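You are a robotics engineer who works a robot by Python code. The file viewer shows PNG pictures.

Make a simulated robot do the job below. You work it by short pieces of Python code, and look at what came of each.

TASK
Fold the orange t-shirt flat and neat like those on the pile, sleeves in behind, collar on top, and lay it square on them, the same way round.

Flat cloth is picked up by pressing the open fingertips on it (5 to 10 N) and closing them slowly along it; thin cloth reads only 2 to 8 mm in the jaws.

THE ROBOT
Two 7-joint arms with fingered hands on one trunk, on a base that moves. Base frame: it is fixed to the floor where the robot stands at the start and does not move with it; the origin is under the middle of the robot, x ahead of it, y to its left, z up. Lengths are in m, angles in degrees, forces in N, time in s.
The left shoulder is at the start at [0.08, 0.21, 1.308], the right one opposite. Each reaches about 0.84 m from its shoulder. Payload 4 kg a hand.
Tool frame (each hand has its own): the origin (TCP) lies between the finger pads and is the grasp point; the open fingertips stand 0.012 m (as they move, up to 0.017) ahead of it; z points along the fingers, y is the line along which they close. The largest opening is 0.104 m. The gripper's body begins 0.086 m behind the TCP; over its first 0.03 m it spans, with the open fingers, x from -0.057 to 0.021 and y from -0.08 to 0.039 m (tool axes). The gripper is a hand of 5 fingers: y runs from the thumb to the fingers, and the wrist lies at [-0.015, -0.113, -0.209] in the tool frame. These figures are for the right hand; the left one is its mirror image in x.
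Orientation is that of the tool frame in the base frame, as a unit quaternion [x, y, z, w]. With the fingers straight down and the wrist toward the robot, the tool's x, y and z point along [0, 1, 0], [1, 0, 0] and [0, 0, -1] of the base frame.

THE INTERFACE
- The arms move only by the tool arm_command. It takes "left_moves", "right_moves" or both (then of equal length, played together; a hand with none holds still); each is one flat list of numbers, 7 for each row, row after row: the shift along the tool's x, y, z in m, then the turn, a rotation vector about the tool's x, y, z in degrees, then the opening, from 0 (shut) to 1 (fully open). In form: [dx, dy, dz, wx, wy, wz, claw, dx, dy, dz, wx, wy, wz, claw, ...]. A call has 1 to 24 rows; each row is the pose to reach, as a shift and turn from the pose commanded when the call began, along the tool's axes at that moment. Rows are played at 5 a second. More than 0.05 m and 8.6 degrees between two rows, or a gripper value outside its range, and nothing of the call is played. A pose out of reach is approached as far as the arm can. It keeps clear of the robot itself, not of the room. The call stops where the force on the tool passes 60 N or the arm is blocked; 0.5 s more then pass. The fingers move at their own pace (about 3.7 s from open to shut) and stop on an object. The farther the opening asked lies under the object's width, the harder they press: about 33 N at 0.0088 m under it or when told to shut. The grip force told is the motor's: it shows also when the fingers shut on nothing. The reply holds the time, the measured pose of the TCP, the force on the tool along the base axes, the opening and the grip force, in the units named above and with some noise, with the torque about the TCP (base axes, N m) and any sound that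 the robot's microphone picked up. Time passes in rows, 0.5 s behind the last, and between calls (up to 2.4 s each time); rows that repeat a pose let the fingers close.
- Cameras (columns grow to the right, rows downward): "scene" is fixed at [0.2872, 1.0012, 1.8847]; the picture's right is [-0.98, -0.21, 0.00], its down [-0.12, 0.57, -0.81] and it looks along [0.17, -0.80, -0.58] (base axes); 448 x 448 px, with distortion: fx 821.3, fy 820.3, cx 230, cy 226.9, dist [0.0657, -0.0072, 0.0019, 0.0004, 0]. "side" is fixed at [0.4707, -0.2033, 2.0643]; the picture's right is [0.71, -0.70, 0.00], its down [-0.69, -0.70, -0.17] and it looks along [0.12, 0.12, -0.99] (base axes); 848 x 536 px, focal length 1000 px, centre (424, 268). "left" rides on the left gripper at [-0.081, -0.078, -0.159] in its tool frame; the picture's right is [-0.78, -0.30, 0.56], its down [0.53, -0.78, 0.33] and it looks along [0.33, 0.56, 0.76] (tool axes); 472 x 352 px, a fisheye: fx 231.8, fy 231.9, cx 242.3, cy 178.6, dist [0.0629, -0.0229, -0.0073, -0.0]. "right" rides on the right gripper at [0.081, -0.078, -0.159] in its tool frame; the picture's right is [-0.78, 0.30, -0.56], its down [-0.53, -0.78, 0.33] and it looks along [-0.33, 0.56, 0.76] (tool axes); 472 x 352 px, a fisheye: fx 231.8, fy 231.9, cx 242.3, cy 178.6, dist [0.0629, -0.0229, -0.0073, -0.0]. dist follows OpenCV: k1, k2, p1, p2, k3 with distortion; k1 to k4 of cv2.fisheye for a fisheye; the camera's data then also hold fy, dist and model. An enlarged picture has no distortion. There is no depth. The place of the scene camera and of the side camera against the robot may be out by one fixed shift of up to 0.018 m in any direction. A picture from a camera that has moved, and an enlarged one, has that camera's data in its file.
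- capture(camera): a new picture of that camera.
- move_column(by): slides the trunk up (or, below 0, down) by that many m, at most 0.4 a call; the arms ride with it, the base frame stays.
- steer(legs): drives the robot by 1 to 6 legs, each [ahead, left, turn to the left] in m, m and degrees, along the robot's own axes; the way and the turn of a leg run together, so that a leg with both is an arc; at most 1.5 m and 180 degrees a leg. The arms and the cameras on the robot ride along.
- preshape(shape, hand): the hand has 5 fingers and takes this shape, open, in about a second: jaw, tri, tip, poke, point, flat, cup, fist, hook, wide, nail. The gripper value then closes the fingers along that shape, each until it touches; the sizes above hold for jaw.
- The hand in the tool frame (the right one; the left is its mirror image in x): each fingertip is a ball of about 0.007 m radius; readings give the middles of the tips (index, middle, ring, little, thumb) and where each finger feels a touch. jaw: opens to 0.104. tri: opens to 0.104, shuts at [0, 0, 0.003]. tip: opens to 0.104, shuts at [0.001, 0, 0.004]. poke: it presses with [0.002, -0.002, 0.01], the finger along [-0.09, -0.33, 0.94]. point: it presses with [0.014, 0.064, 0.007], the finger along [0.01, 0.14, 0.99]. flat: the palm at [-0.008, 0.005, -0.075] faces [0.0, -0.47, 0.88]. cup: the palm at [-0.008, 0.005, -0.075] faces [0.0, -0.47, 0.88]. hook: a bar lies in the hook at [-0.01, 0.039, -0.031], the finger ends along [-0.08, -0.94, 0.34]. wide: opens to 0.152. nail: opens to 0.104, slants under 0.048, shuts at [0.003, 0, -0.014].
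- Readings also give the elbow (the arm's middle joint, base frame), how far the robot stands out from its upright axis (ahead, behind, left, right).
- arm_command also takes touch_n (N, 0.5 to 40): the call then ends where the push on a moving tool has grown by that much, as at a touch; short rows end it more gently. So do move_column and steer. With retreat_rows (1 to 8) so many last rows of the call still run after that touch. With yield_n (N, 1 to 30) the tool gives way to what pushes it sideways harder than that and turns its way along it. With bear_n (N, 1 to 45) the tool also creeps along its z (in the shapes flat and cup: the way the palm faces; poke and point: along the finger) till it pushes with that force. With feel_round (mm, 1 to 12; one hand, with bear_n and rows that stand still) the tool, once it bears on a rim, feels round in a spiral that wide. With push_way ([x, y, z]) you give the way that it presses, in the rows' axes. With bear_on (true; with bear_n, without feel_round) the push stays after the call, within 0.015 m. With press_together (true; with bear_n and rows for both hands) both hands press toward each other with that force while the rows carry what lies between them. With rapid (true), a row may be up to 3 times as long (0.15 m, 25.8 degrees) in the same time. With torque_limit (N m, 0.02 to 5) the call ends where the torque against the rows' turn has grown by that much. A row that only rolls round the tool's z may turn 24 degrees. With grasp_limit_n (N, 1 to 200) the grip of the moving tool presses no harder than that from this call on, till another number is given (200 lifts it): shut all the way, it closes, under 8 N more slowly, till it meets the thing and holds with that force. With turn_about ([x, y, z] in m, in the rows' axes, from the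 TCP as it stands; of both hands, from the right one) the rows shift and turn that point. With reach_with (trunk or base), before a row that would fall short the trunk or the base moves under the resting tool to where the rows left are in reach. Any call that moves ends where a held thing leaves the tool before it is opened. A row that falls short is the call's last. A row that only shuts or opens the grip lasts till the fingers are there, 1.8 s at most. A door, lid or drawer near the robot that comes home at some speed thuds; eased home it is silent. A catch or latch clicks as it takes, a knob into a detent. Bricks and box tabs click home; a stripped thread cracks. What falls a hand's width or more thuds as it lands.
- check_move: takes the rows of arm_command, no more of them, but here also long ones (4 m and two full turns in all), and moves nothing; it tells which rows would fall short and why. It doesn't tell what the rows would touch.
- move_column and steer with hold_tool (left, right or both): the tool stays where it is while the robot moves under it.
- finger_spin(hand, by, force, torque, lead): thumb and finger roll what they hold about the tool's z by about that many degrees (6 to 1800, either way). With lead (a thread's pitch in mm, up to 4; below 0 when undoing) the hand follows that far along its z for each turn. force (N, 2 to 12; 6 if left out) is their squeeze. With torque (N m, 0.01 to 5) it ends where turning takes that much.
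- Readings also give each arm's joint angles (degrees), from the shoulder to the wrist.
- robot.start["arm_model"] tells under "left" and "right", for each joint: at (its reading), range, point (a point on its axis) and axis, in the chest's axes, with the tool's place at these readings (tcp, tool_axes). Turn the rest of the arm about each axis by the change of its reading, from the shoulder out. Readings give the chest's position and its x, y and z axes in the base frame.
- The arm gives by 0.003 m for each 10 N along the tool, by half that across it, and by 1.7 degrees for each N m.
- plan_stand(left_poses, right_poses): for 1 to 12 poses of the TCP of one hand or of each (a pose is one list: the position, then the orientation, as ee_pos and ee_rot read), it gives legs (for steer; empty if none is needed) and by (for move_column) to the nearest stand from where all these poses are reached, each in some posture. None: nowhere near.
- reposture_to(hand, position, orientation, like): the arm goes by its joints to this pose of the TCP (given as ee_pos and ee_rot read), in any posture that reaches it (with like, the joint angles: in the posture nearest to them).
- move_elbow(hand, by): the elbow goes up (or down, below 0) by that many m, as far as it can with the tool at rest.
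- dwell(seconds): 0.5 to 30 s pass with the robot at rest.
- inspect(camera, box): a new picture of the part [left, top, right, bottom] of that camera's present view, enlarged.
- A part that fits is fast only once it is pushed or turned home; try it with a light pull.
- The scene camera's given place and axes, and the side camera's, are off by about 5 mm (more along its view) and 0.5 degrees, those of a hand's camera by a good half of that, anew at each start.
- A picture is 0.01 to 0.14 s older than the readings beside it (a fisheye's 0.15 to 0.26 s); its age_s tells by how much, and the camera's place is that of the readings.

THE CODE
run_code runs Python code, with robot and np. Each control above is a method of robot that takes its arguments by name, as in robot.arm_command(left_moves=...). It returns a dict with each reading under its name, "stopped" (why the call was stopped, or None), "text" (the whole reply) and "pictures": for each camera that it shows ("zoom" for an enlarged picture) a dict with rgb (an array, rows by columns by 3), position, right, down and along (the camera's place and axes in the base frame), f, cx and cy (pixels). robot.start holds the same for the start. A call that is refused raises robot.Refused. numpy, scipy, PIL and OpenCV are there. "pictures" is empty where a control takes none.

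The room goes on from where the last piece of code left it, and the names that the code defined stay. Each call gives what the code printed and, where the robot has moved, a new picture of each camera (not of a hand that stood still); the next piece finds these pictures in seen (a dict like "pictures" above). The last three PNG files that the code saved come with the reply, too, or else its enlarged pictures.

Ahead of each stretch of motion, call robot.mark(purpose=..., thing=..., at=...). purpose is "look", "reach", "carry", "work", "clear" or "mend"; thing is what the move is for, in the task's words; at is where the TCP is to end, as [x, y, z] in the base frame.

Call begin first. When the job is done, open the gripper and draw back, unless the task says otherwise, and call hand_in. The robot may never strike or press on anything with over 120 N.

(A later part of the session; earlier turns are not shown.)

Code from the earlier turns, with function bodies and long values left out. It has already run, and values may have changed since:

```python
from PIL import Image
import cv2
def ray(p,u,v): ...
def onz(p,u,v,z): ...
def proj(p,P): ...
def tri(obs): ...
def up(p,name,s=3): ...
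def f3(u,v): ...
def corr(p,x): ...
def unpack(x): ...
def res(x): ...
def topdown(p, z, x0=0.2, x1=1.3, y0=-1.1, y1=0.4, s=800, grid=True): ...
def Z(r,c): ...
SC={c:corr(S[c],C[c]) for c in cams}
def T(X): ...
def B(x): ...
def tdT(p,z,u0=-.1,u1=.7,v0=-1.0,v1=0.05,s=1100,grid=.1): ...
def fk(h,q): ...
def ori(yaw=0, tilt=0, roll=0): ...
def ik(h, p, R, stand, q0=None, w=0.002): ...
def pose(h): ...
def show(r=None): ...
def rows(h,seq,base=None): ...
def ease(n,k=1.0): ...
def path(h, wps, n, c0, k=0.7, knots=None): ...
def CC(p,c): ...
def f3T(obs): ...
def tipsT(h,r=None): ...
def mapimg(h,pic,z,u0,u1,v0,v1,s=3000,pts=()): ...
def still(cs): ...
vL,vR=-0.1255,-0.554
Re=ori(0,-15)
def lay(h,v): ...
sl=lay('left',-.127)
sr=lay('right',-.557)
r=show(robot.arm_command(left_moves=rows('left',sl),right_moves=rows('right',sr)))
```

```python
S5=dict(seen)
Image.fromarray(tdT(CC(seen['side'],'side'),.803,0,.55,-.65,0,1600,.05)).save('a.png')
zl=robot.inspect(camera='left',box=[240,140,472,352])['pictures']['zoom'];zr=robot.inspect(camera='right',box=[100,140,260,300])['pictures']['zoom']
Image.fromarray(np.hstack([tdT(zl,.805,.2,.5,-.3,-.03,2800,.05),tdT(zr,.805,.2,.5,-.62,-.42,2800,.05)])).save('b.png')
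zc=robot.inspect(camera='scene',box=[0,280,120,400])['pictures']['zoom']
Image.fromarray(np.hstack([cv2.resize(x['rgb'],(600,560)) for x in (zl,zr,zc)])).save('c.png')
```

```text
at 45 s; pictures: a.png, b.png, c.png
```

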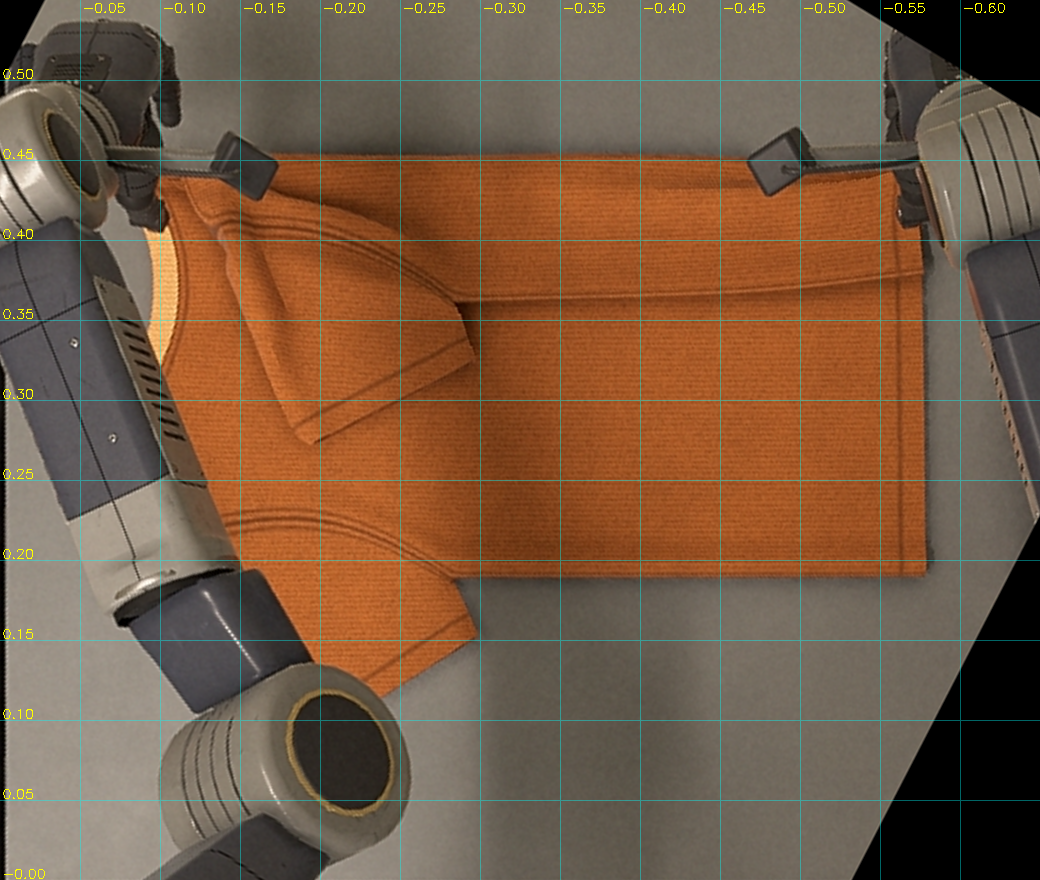

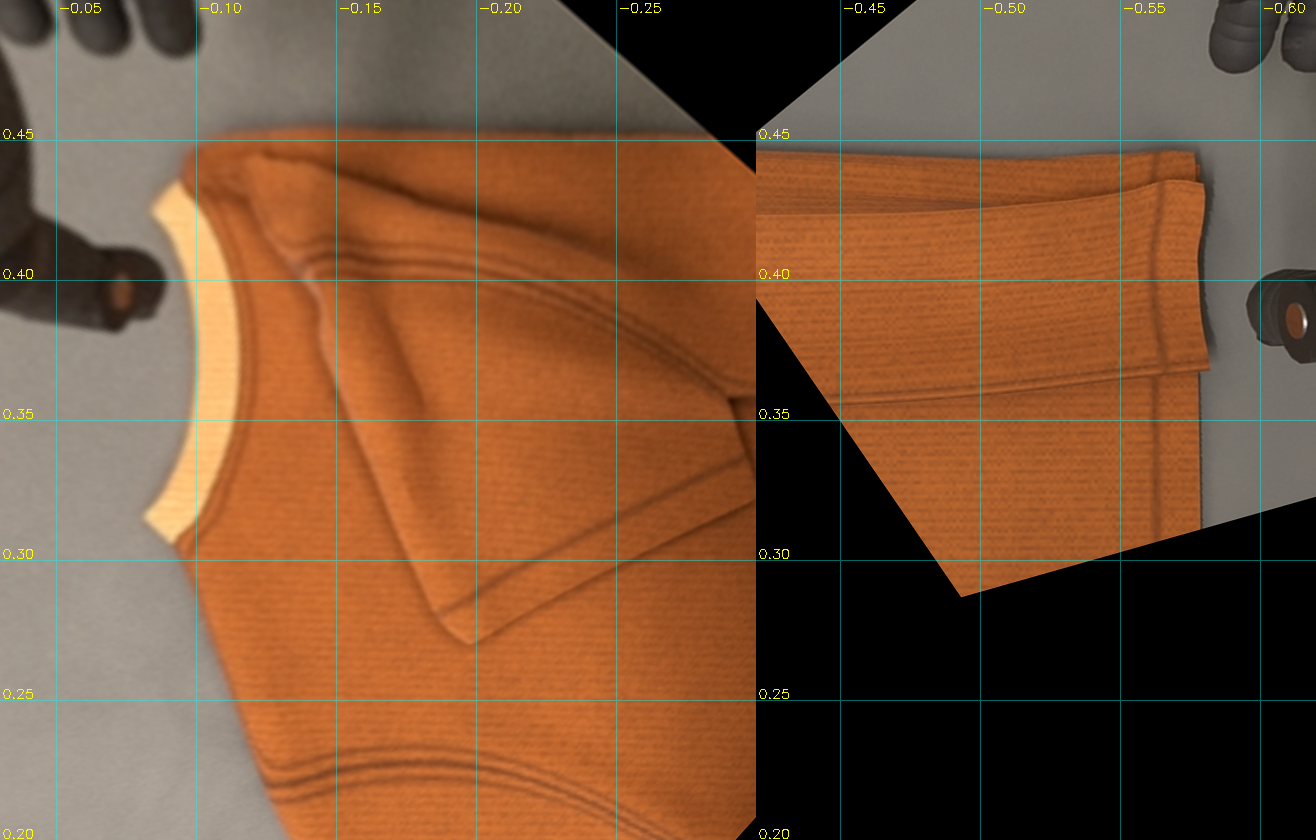

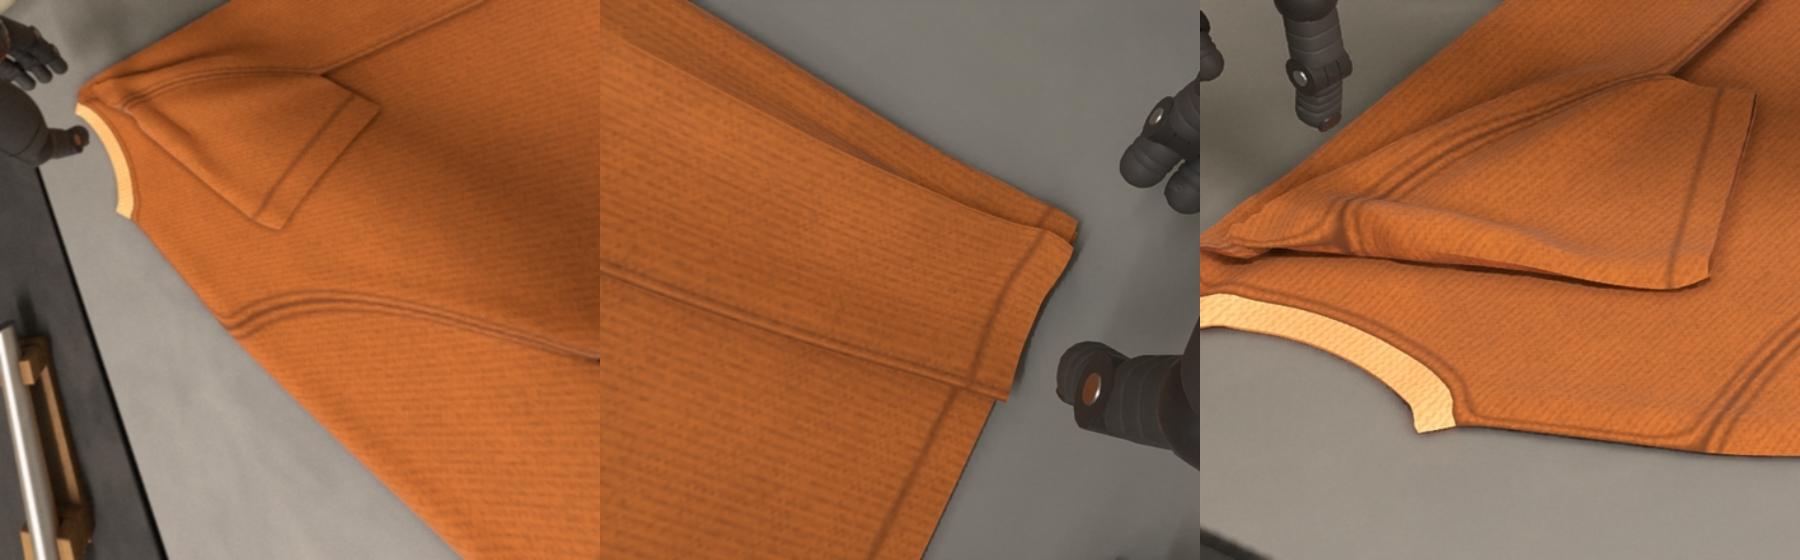

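```python
zs=CC(robot.inspect(camera='side',box=[520,80,700,260])['pictures']['zoom'],'side')
zsc=CC(robot.inspect(camera='scene',box=[0,285,115,370])['pictures']['zoom'],'scene')
zl2=robot.inspect(camera='left',box=[245,170,375,280])['pictures']['zoom']
zh=CC(robot.inspect(camera='side',box=[690,310,810,440])['pictures']['zoom'],'side')
zr2=robot.inspect(camera='right',box=[160,185,240,280])['pictures']['zoom']
for x in (zs,zsc,zl2,zh,zr2):print(x['rgb'].shape)
def cat(*ims,h=None):
    h=h or max(i.shape[0] for i in ims);return np.hstack([np.pad(i,((0,h-i.shape[0]),(0,0),(0,0))) for i in ims])
Image.fromarray(cat(zs['rgb'],zsc['rgb'],zl2['rgb'])).save('a.png');Image.fromarray(cat(zh['rgb'],zr2['rgb'])).save('b.png')
```

```text
(536, 848, 3)
(448, 448, 3)
(472, 472, 3)
(536, 848, 3)
(472, 472, 3)
at 45 s; pictures: a.png, b.png
```

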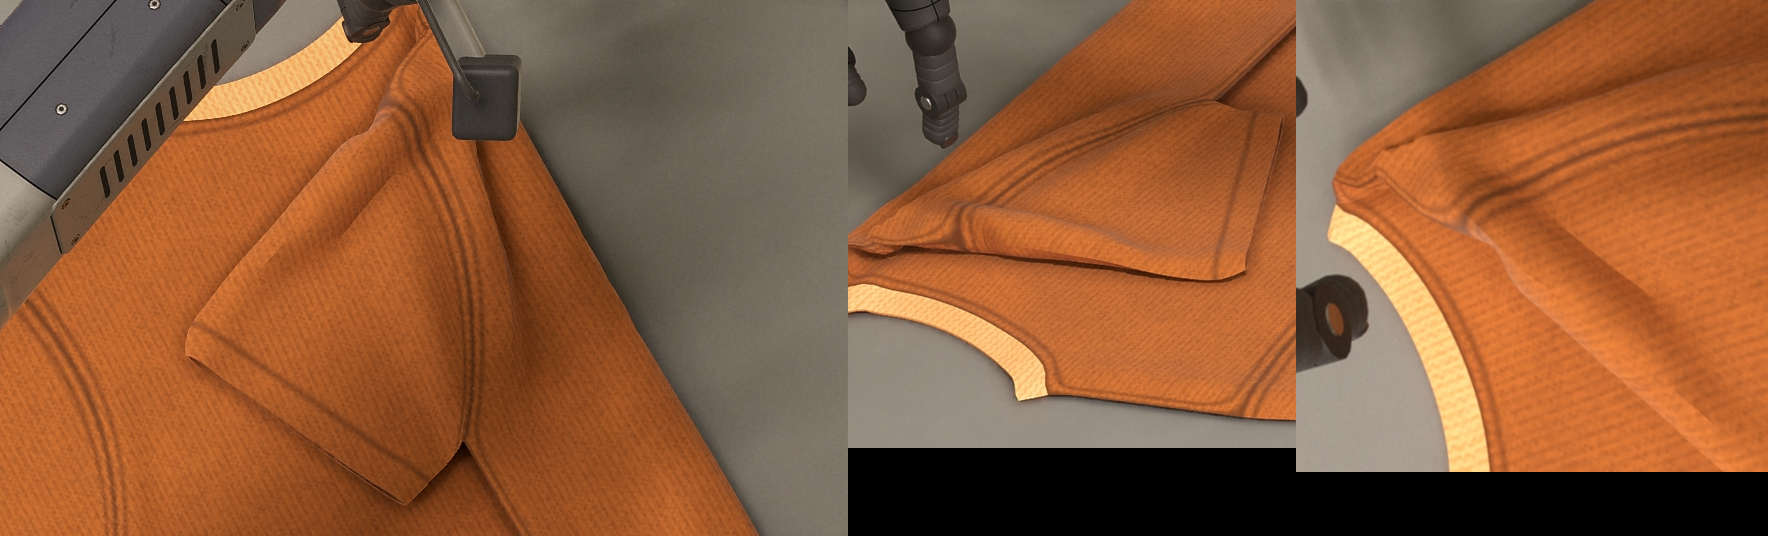

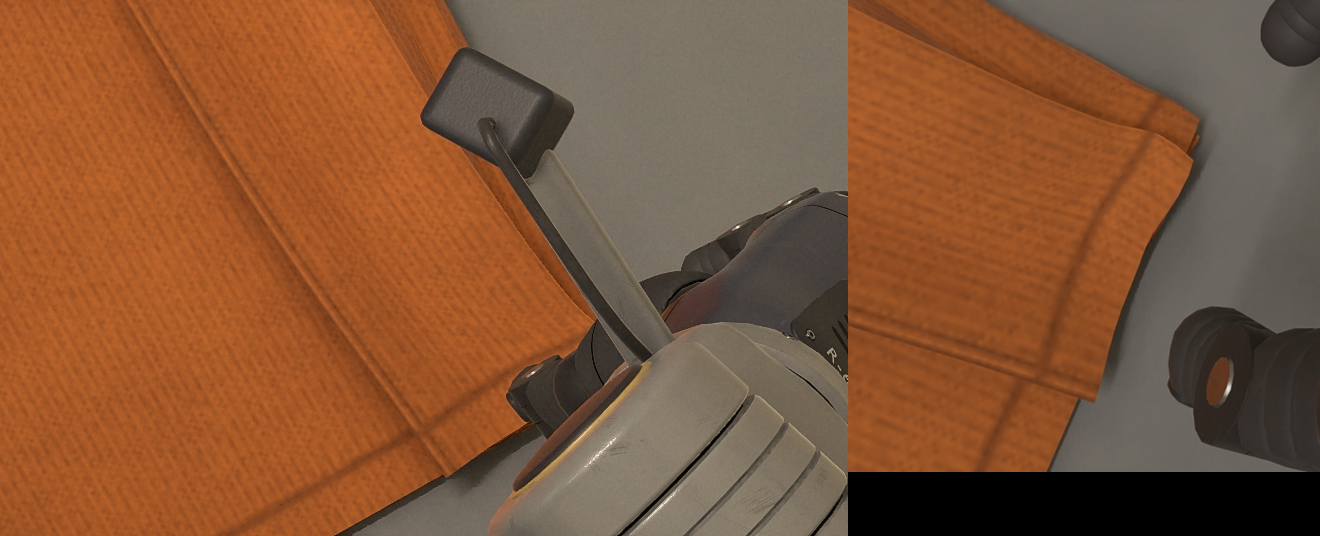

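```python
print('ridge',f3T([(zs,403,112),(zsc,115,212)]),f3T([(zs,403,112),(zl2,184,205)]))
print('armpit',f3T([(zs,463,442),(zsc,366,100)]))
print('tip',f3T([(zs,186,355),(zsc,397,271)]))
print('bot',f3T([(zs,406,503),(zsc,437,114)]))
print('arm mid',f3T([(zs,458,225),(zsc,180,158)]))
print('flap corner',f3T([(zh,446,477),(zr2,249,401)]))
print('baseline: initial dot',f3T([(SC['side'],553.8,215.5),(SC['scene'],*f3(315,984))]))
import shutil;print(shutil.which('gcc'),shutil.which('cc'))
try:
    import numba;print('numba')
except Exception as e:print(e)
```

```text
ridge (array([ 0.4047, -0.1457,  0.8211]), [0.0001, 0.0001]) (array([ 0.4046, -0.1479,  0.8197]), [0.0025, 0.0025])
armpit (array([ 0.3591, -0.2852,  0.8097]), [0.0001, 0.0001])
tip (array([ 0.2724, -0.1951,  0.8033]), [0.0001, 0.0001])
bot (array([ 0.3243, -0.2974,  0.8061]), [0.0009, 0.0009])
arm mid (array([ 0.4058, -0.1988,  0.8144]), [0.0028, 0.0028])
flap corner (array([ 0.3682, -0.572 ,  0.8353]), [0.002, 0.002])
baseline: initial dot (array([ 0.2906, -0.2276,  0.7992]), [0.0002, 0.0002])
None None
No module named 'numba'
at 45 s; pictures: none, as the robot has not moved
```

```python
RL1=ori(-58,-2);RR1=ori(0,-2)
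pL=np.array([.323,-.180,.842]);pR=np.array([.385,-.550,.836])
sl=path('left',[(pL+[.02,.012,.035],ori(-42,-3),.38),(pL,RL1,.37)],10,.46,k=.5)
sr=path('right',[(pR,RR1,.37)],10,.46,k=.7)
print(robot.check_move(left_moves=rows('left',sl),right_moves=rows('right',sr))['text'])
robot.mark(purpose='mend',thing='orange t-shirt, pleated first flap',at=list(map(float,B(pL))))
r=show(robot.arm_command(left_moves=rows('left',sl),right_moves=rows('right',sr)))
zl3=robot.inspect(camera='left',box=[190,140,350,300])['pictures']['zoom'];zr3=robot.inspect(camera='right',box=[160,150,300,290])['pictures']['zoom']
print(r['left_fingertips'],r['right_fingertips'])
def mp(pic,z,u0,u1,v0,v1,s=4000,pts=(),g=.02):
    im=tdT(pic,z,u0,u1,v0,v1,s,g)
    for t in pts: cv2.circle(im,(int((v1-t[1])*s),int((u1-t[0])*s)),int(.007*s),(0,255,0),1)
    return im
Image.fromarray(cat(zl3['rgb'],zr3['rgb'])).resize((1700,850),Image.LANCZOS).save('a.png')
Image.fromarray(cat(mp(zl3,.807,.26,.44,-.26,-.1,pts=tipsT('left')),mp(zr3,.807,.30,.48,-.62,-.46,pts=tipsT('right')))).save('b.png')
```

```text
every row is in reach
left fingertips at the last pose, as now bent (base frame): [[0.842, -0.093, 0.837], [0.858, -0.09, 0.836], [0.874, -0.086, 0.84], [0.89, -0.084, 0.852], [0.832, -0.033, 0.84]]
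right fingertips at the last pose, as now bent (base frame): [[0.821, -0.439, 0.831], [0.816, -0.455, 0.831], [0.812, -0.47, 0.835], [0.809, -0.486, 0.847], [0.76, -0.427, 0.834]]
t 47.8 stopped None base [-0.228 -0.329] -0.3 chest z 1.307
left [ 0.3237 -0.1794  0.8418] y [ 0.53 -0.85 -0.04] z [-0.02  0.03 -1.  ] F [ 3.9  0.3 -0.4] w 0.0385 grip 0.0 q [-23.0, 37.6, 55.2, 61.3, 4.8, -81.1, -84.9] elb [ 0.   -0.21  1.06]
right [ 0.3848 -0.5505  0.8361] y [ 1.   -0.   -0.04] z [-0.04 -0.   -1.  ] F [ 1.5 -0.6  0.3] w 0.0391 grip 0.1 q [32.9, 39.0, -60.1, 60.4, 21.1, -50.3, 21.1] elb [-0.01 -0.66  1.07]
[[-0.0056, 0.0267, 0.0041], [0.011, 0.0274, 0.0037], [0.0266, 0.0269, -0.0001], [0.0426, 0.0303, -0.012], [0.0001, -0.0265, 0.0026]] [[0.006, 0.0271, 0.0042], [-0.0106, 0.0271, 0.0043], [-0.0263, 0.0265, -0.0004], [-0.0421, 0.0286, -0.0115], [0.0004, -0.0271, 0.0032]]
at 48 s; pictures: scene, right, left, side, a.png, b.png
```

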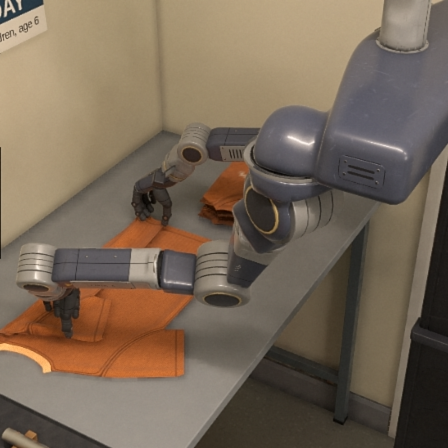

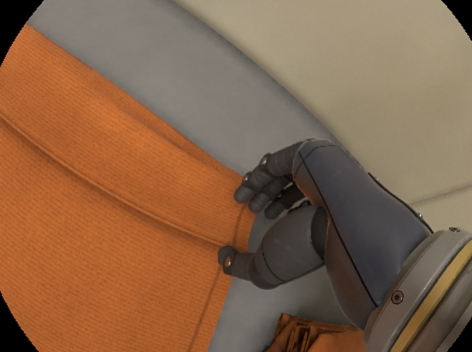

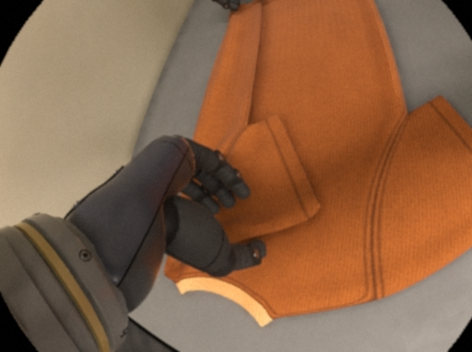

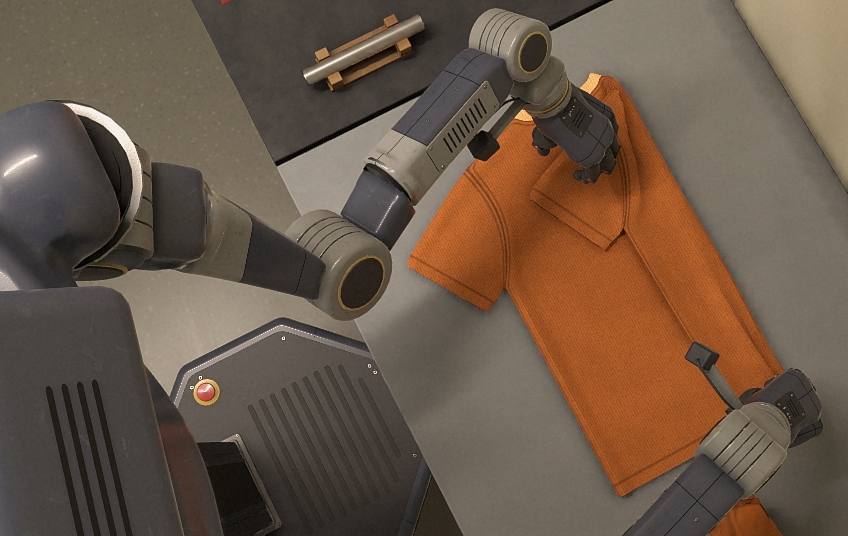

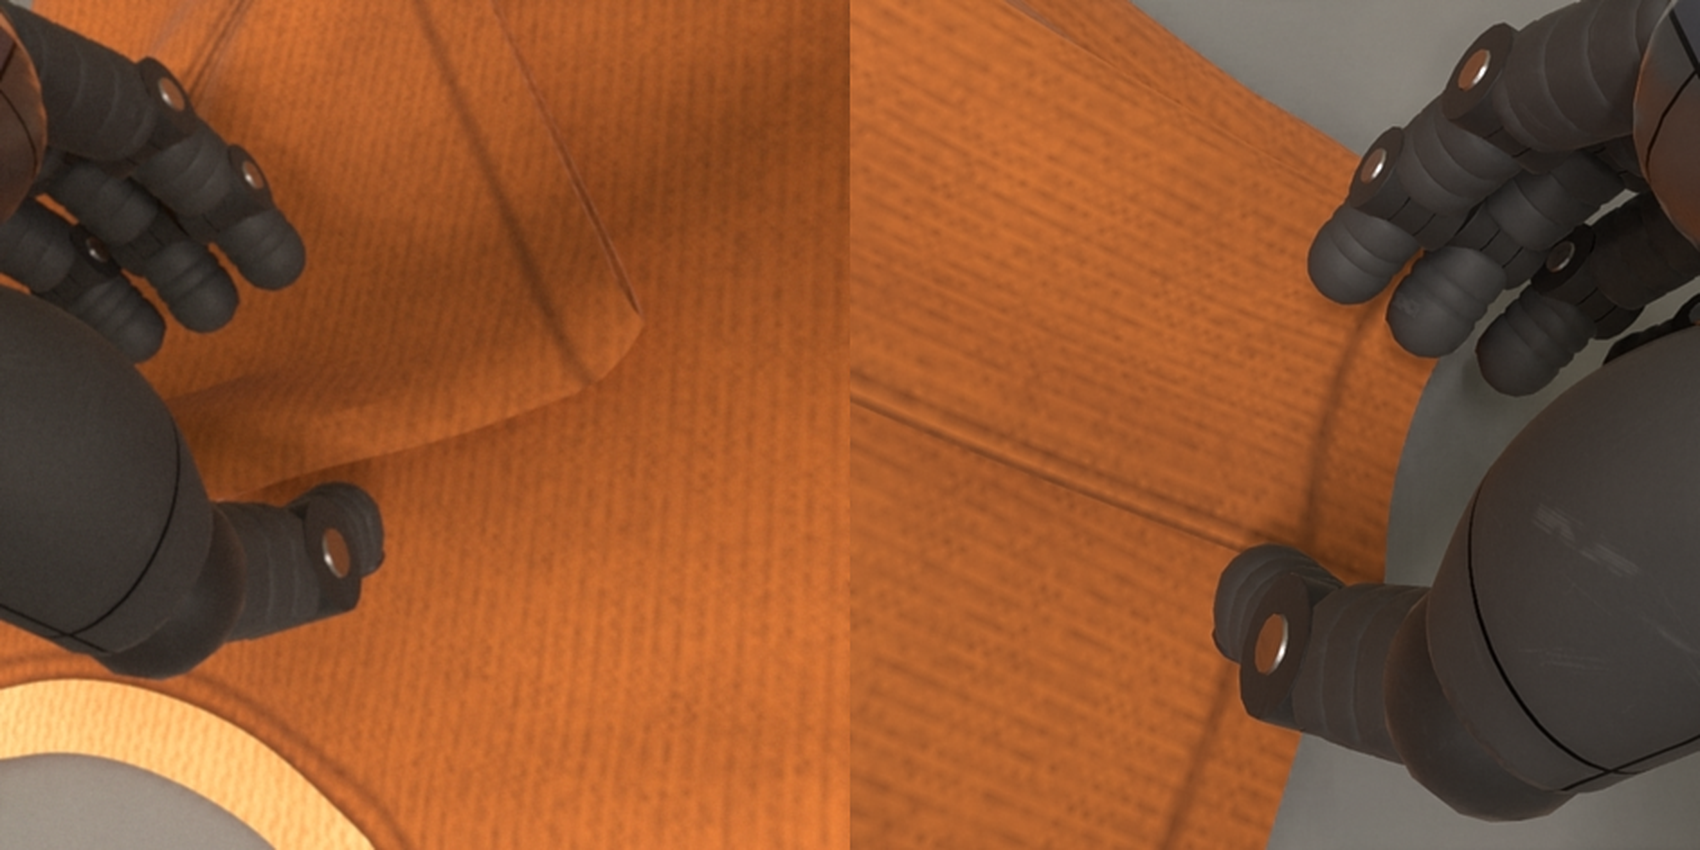

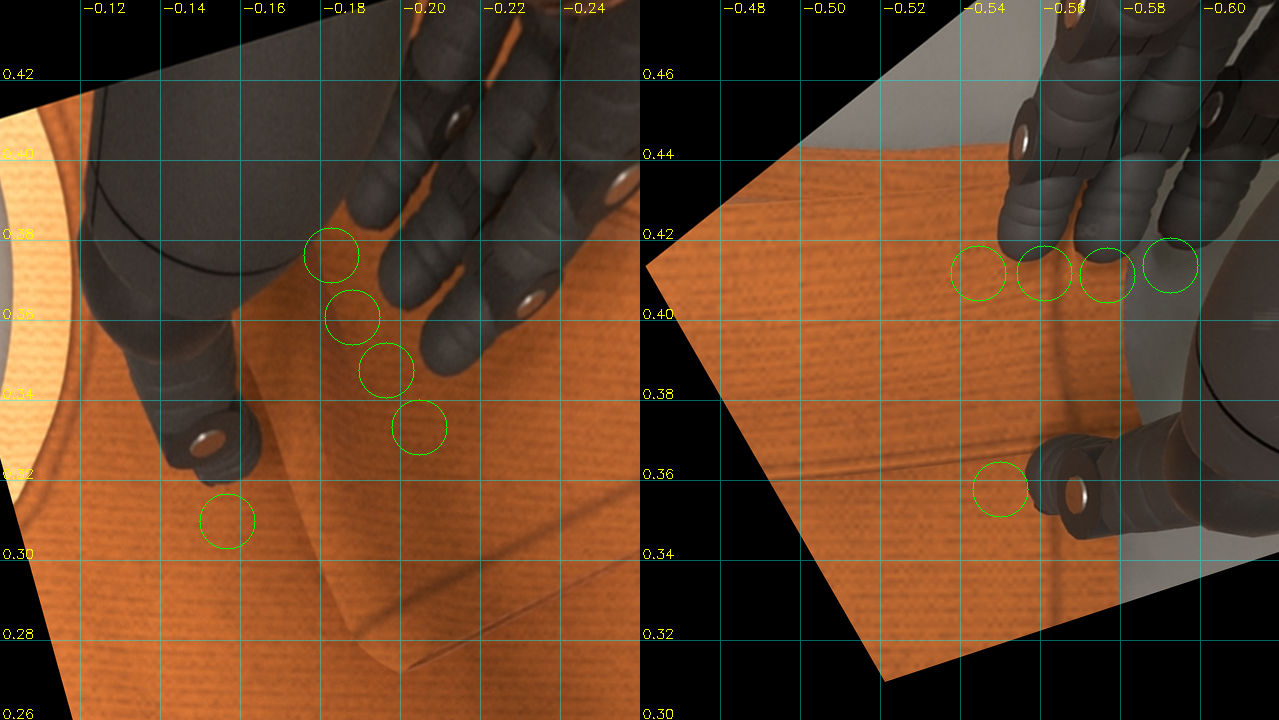

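```python
im=zr3['rgb'].copy()
for t in tipsT('right'):
    uv=proj(zr3,B(t))[0];cv2.circle(im,(int(uv[0]),int(uv[1])),24,(0,255,0),1)
im2=zl3['rgb'].copy()
for t in tipsT('left'):
    uv=proj(zl3,B(t))[0];cv2.circle(im2,(int(uv[0]),int(uv[1])),22,(0,255,0),1)
Image.fromarray(cat(im2,im)).save('c.png')
tl=np.array([.317,-.184,.823]);tr=np.array([.378,-.551,.823])
sl=path('left',[(tl,RL1,.37)],3,.37);sl+=[sl[-1]]*5
sr=path('right',[(tr,RR1,.37)],3,.37);sr+=[sr[-1]]*5
robot.mark(purpose='mend',thing='orange t-shirt, pleated first flap',at=list(map(float,B([.317,-.184,.814]))))
r=show(robot.arm_command(left_moves=rows('left',sl),right_moves=rows('right',sr),bear_n=4))
print(tipsT('left').round(4),tipsT('right').round(4))
zl4=robot.inspect(camera='left',box=[200,160,320,280])['pictures']['zoom'];zr4=robot.inspect(camera='right',box=[180,170,300,290])['pictures']['zoom']
Image.fromarray(cat(zl4['rgb'],zr4['rgb'])).resize((1500,750),Image.LANCZOS).save('a.png')
```

```text
t 49.9 stopped None base [-0.228 -0.329] -0.3 chest z 1.3071
left [ 0.3173 -0.184   0.8154] y [ 0.53 -0.85 -0.02] z [-0.01  0.02 -1.  ] F [2.9 0.6 5.2] w 0.0375 grip 0.1 q [-22.8, 35.6, 55.6, 58.0, 7.0, -77.1, -87.2] elb [-0.   -0.2   1.06]
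right [ 0.3778 -0.5511  0.8165] y [ 1.    0.01 -0.03] z [-0.03 -0.   -1.  ] F [-0.1  1.4  2. ] w 0.0393 grip 0.0 q [33.1, 37.2, -60.3, 58.5, 20.4, -47.0, 20.1] elb [-0.02 -0.65  1.06]
[[ 0.3266 -0.2095  0.8107]
 [ 0.3406 -0.1998  0.8114]
 [ 0.3541 -0.1929  0.8148]
 [ 0.3697 -0.1876  0.8266]
 [ 0.3035 -0.1613  0.8134]] [[ 0.4048 -0.545   0.8114]
 [ 0.4035 -0.5621  0.8118]
 [ 0.4045 -0.5773  0.8161]
 [ 0.407  -0.593   0.8272]
 [ 0.3507 -0.5509  0.8141]]
at 50 s; pictures: scene, right, left, side, c.png, a.png
```

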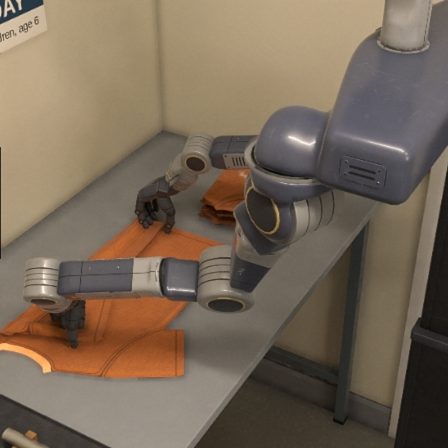

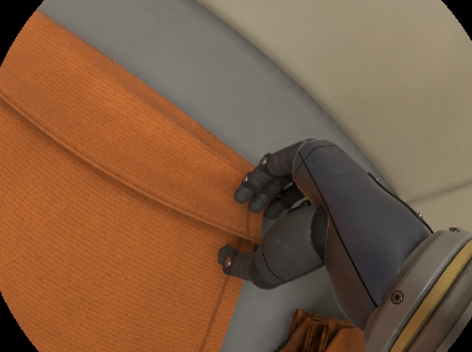

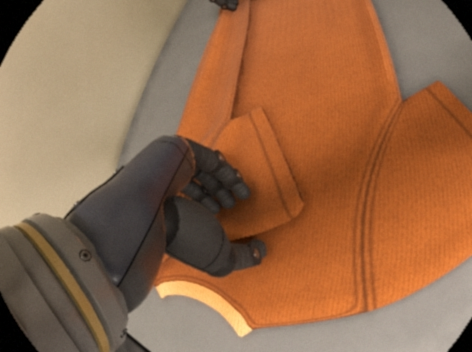

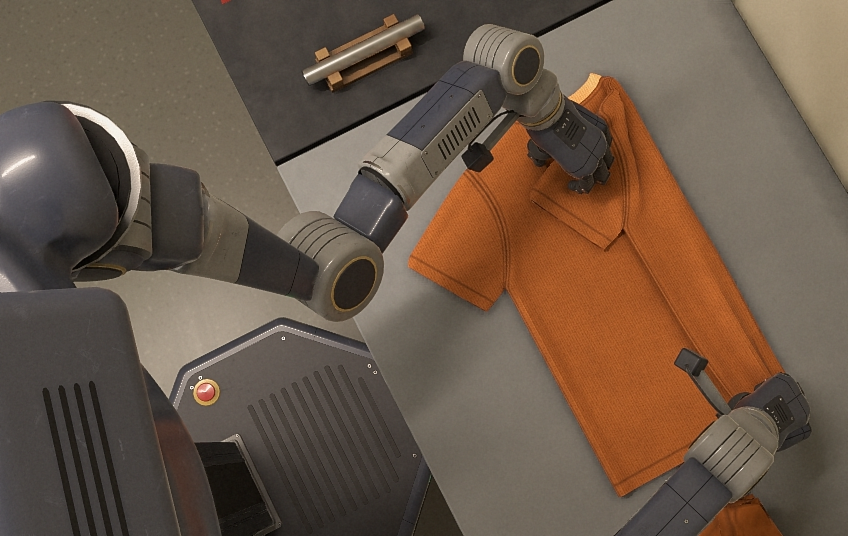

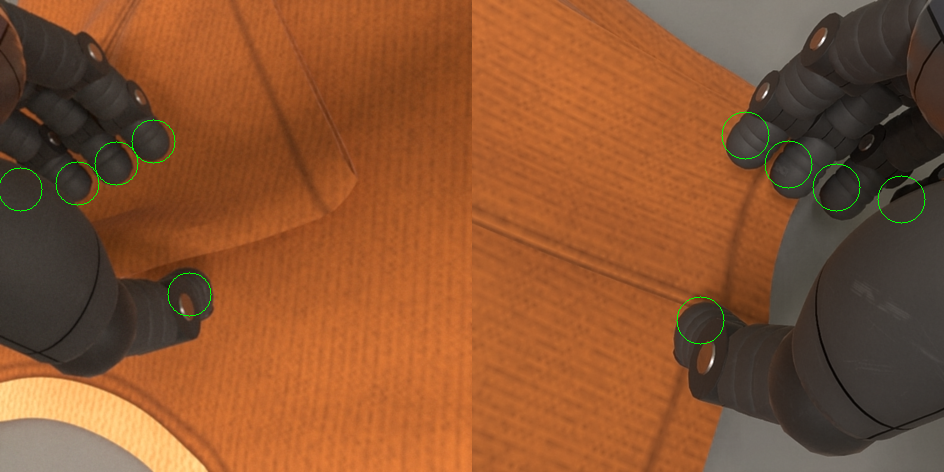

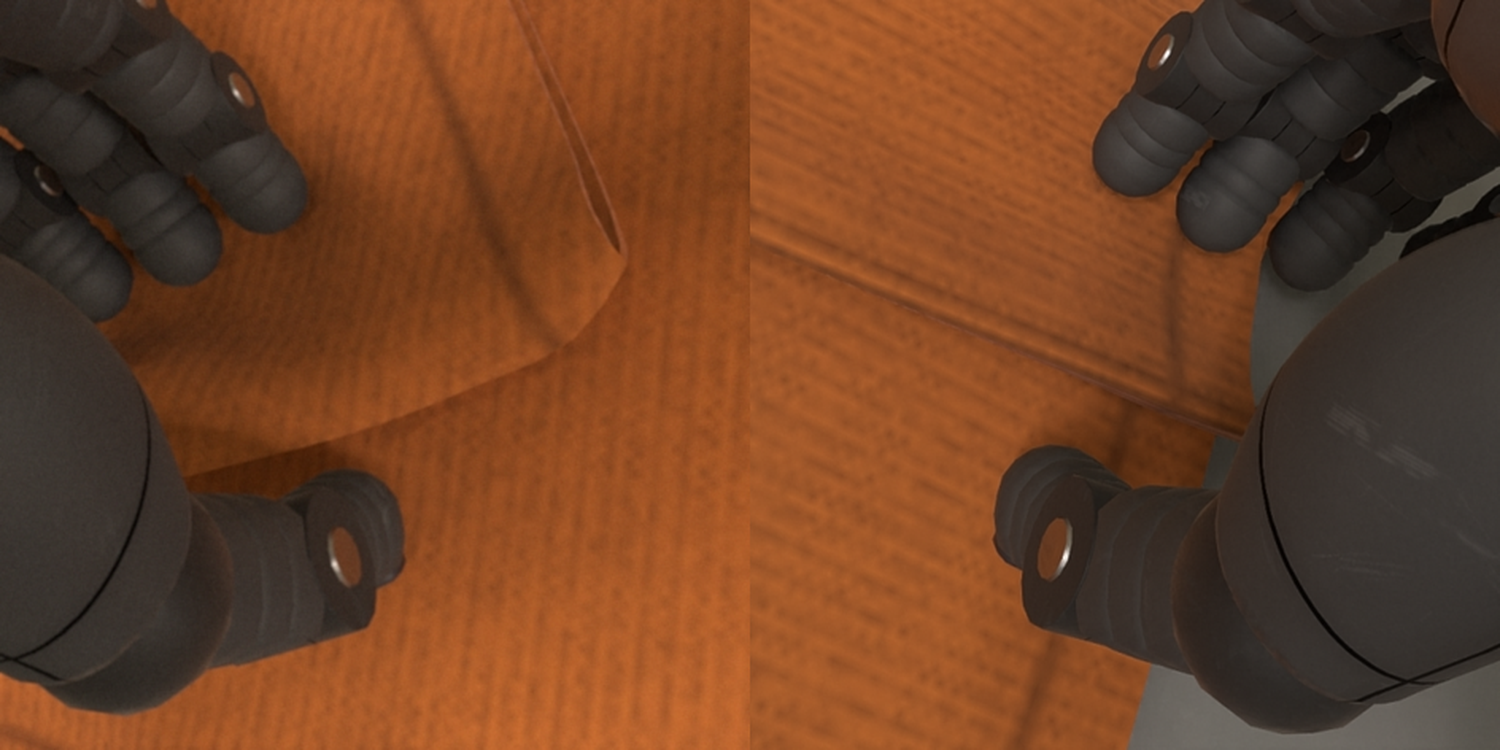

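```python
cs=list(np.linspace(.37,0,10)[1:])+[0]
mv=[]
for c in cs:
    mv+=[0,(0.37-c)*.052,-0.0025*np.clip((.16-c)/.12,0,1),0,0,0,float(c)]
robot.mark(purpose='mend',thing='orange t-shirt, pinch the first flap at its edge',at=list(map(float,B([.327,-.2,.817]))))
r=show(robot.arm_command(left_moves=mv,right_moves=mv))
def handzoom(bl=[190,150,330,290],br=[160,160,300,300],name='a.png'):
    a=robot.inspect(camera='left',box=bl)['pictures']['zoom'];b=robot.inspect(camera='right',box=br)['pictures']['zoom']
    Image.fromarray(cat(a['rgb'],b['rgb'])).resize((1500,750),Image.LANCZOS).save(name);return a,b
zl5,zr5=handzoom()
```

```text
t 52.4 stopped None base [-0.228 -0.329] -0.3 chest z 1.307
left [ 0.3268 -0.2003  0.8152] y [ 0.52 -0.85 -0.03] z [-0.02  0.02 -1.  ] F [2.4 1.5 2. ] w 0.006 grip 33.2 q [-23.4, 37.1, 54.6, 55.6, 5.9, -75.1, -85.2] elb [ 0.   -0.21  1.06]
right [ 0.3969 -0.551   0.8175] y [ 1.    0.01 -0.04] z [-0.04 -0.   -1.  ] F [-1.9  0.5 -0.3] w 0.0069 grip 33.5 q [29.2, 40.6, -58.8, 53.0, 23.0, -45.5, 19.6] elb [ 0.   -0.65  1.07]
at 52 s; pictures: scene, right, left, side, a.png
```

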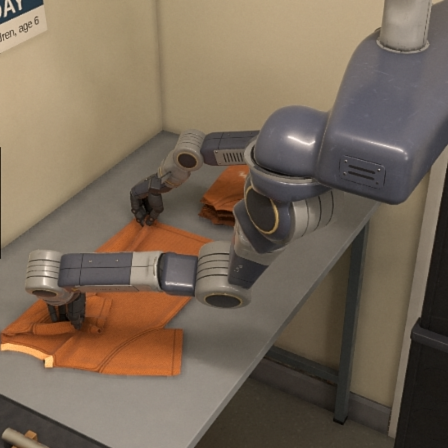

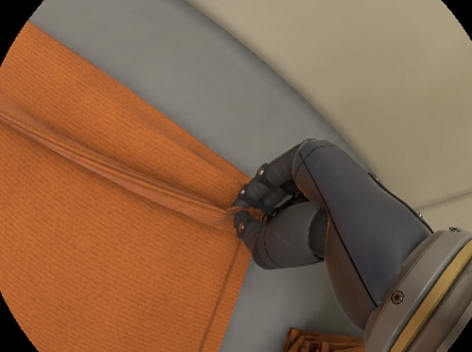

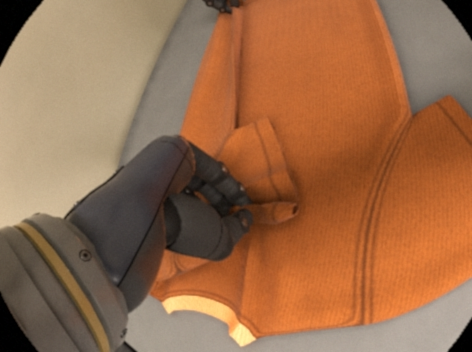

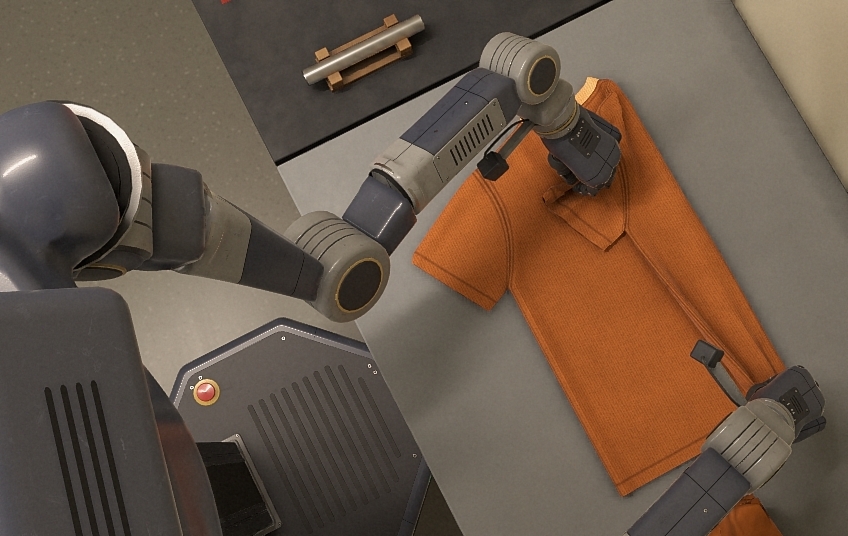

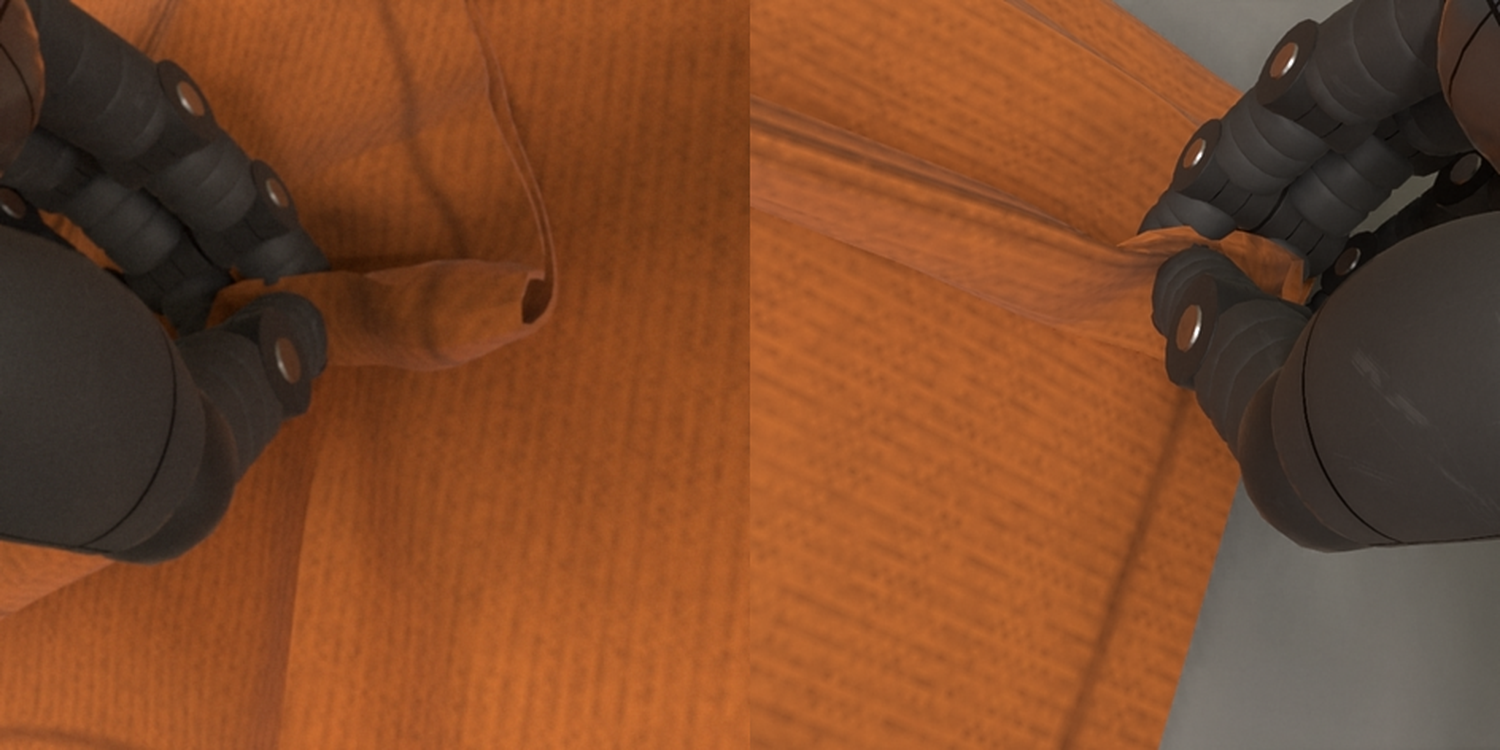

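```python
sl=path('left',[([.345,-.198,.86],ori(-55,0),0)],4,0,k=.4)
sr=path('right',[([.412,-.551,.85],ori(0,0),0)],4,0,k=.4)
robot.mark(purpose='mend',thing='orange t-shirt, lift the first flap to draw out its pleats',at=list(map(float,B([.345,-.198,.86]))))
r=show(robot.arm_command(left_moves=rows('left',sl),right_moves=rows('right',sr)))
zl5,zr5=handzoom([160,120,360,320],[130,130,330,330])
a=robot.inspect(camera='scene',box=[0,190,220,410])
```

```text
t 53.9 stopped None base [-0.228 -0.329] -0.3 chest z 1.307
left [ 0.3454 -0.1974  0.8596] y [ 0.58 -0.81 -0.  ] z [-0.  0. -1.] F [ 3.1 -1.3 -2.8] w 0.0008 grip 33.1 q [-23.6, 39.7, 53.9, 60.6, 5.3, -78.8, -80.1] elb [ 0.01 -0.21  1.07]
right [ 0.412  -0.5514  0.8501] y [ 1. -0.  0.] z [ 0.  0. -1.] F [-1.5  1.  -2.9] w 0.0069 grip 32.6 q [29.5, 42.2, -57.5, 56.3, 22.6, -47.9, 20.3] elb [ 0.01 -0.65  1.08]
at 55 s; pictures: scene, right, left, side, a.png
```

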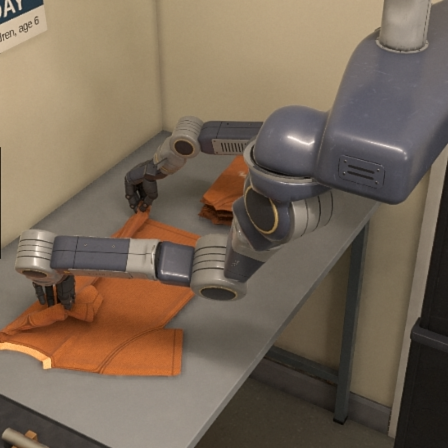

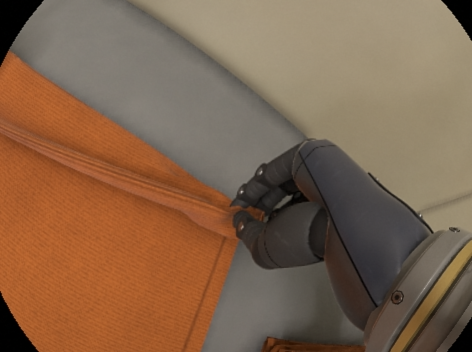

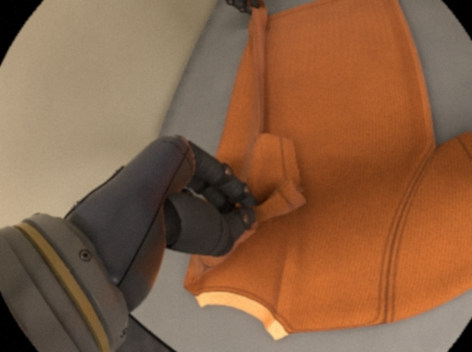

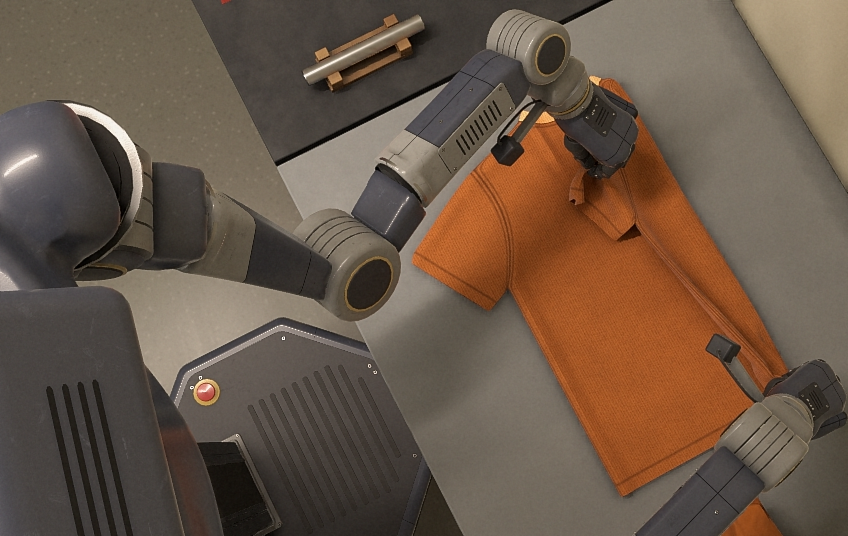

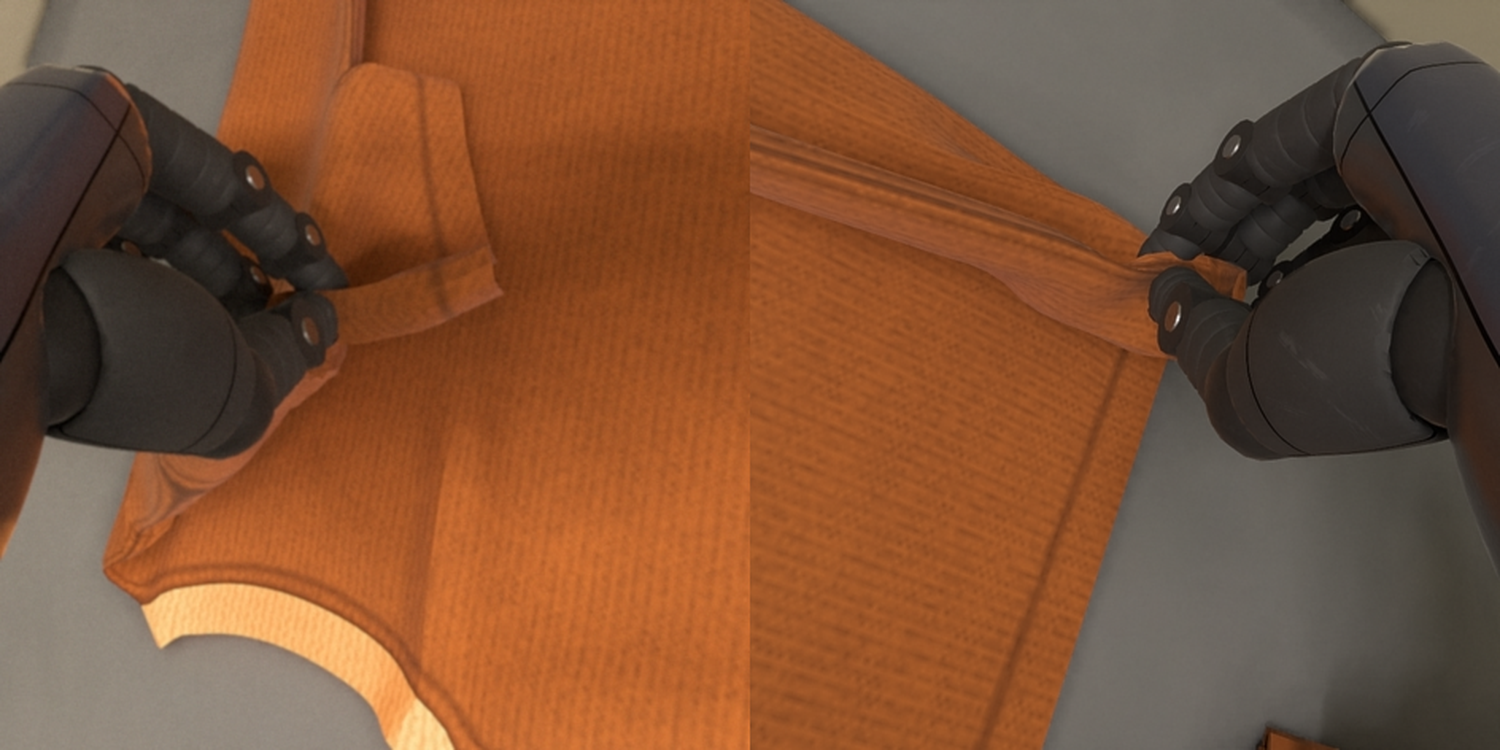

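```python
sl=path('left',[([.42,-.194,.93],ori(-42,5),0),([.487,-.192,.957],ori(-30,10),0)],9,0,k=.6)
sr=path('right',[([.452,-.552,.879],ori(0,3),0),([.484,-.552,.889],ori(0,5),0)],9,0,k=.6)
print(robot.check_move(left_moves=rows('left',sl),right_moves=rows('right',sr))['text'])
robot.mark(purpose='mend',thing='orange t-shirt, lift the first flap to draw out its pleats',at=list(map(float,B([.487,-.192,.957]))))
r=show(robot.arm_command(left_moves=rows('left',sl),right_moves=rows('right',sr)))
zl5,zr5=handzoom([160,100,410,350],[110,120,330,340])
a=robot.inspect(camera='scene',box=[0,190,220,410])
```

```text
every row is in reach
left fingertips at the last pose, as now bent (base frame): [[0.994, -0.137, 0.954], [1.001, -0.119, 0.955], [1.012, -0.105, 0.957], [1.023, -0.095, 0.969], [0.99, -0.127, 0.958]]
right fingertips at the last pose, as now bent (base frame): [[0.899, -0.464, 0.886], [0.89, -0.479, 0.887], [0.881, -0.493, 0.888], [0.878, -0.508, 0.901], [0.887, -0.466, 0.892]]
t 60.7 stopped None base [-0.228 -0.329] -0.3 chest z 1.3069
left [ 0.4865 -0.1924  0.9569] y [ 0.85 -0.49  0.18] z [ 0.15 -0.09 -0.98] F [ 2.9 -1.1 -3.6] w 0.0 grip 32.9 q [-16.9, 56.9, 53.1, 46.6, -2.9, -60.2, -59.6] elb [ 0.08 -0.21  1.13]
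right [ 0.484  -0.5519  0.8885] y [ 1.   -0.    0.08] z [ 0.08  0.   -1.  ] F [-2.2  0.8 -1.5] w 0.0069 grip 33.1 q [20.1, 52.7, -53.0, 41.5, 28.0, -41.6, 17.6] elb [ 0.06 -0.64  1.12]
at 62 s; pictures: scene, right, left, side, a.png
```

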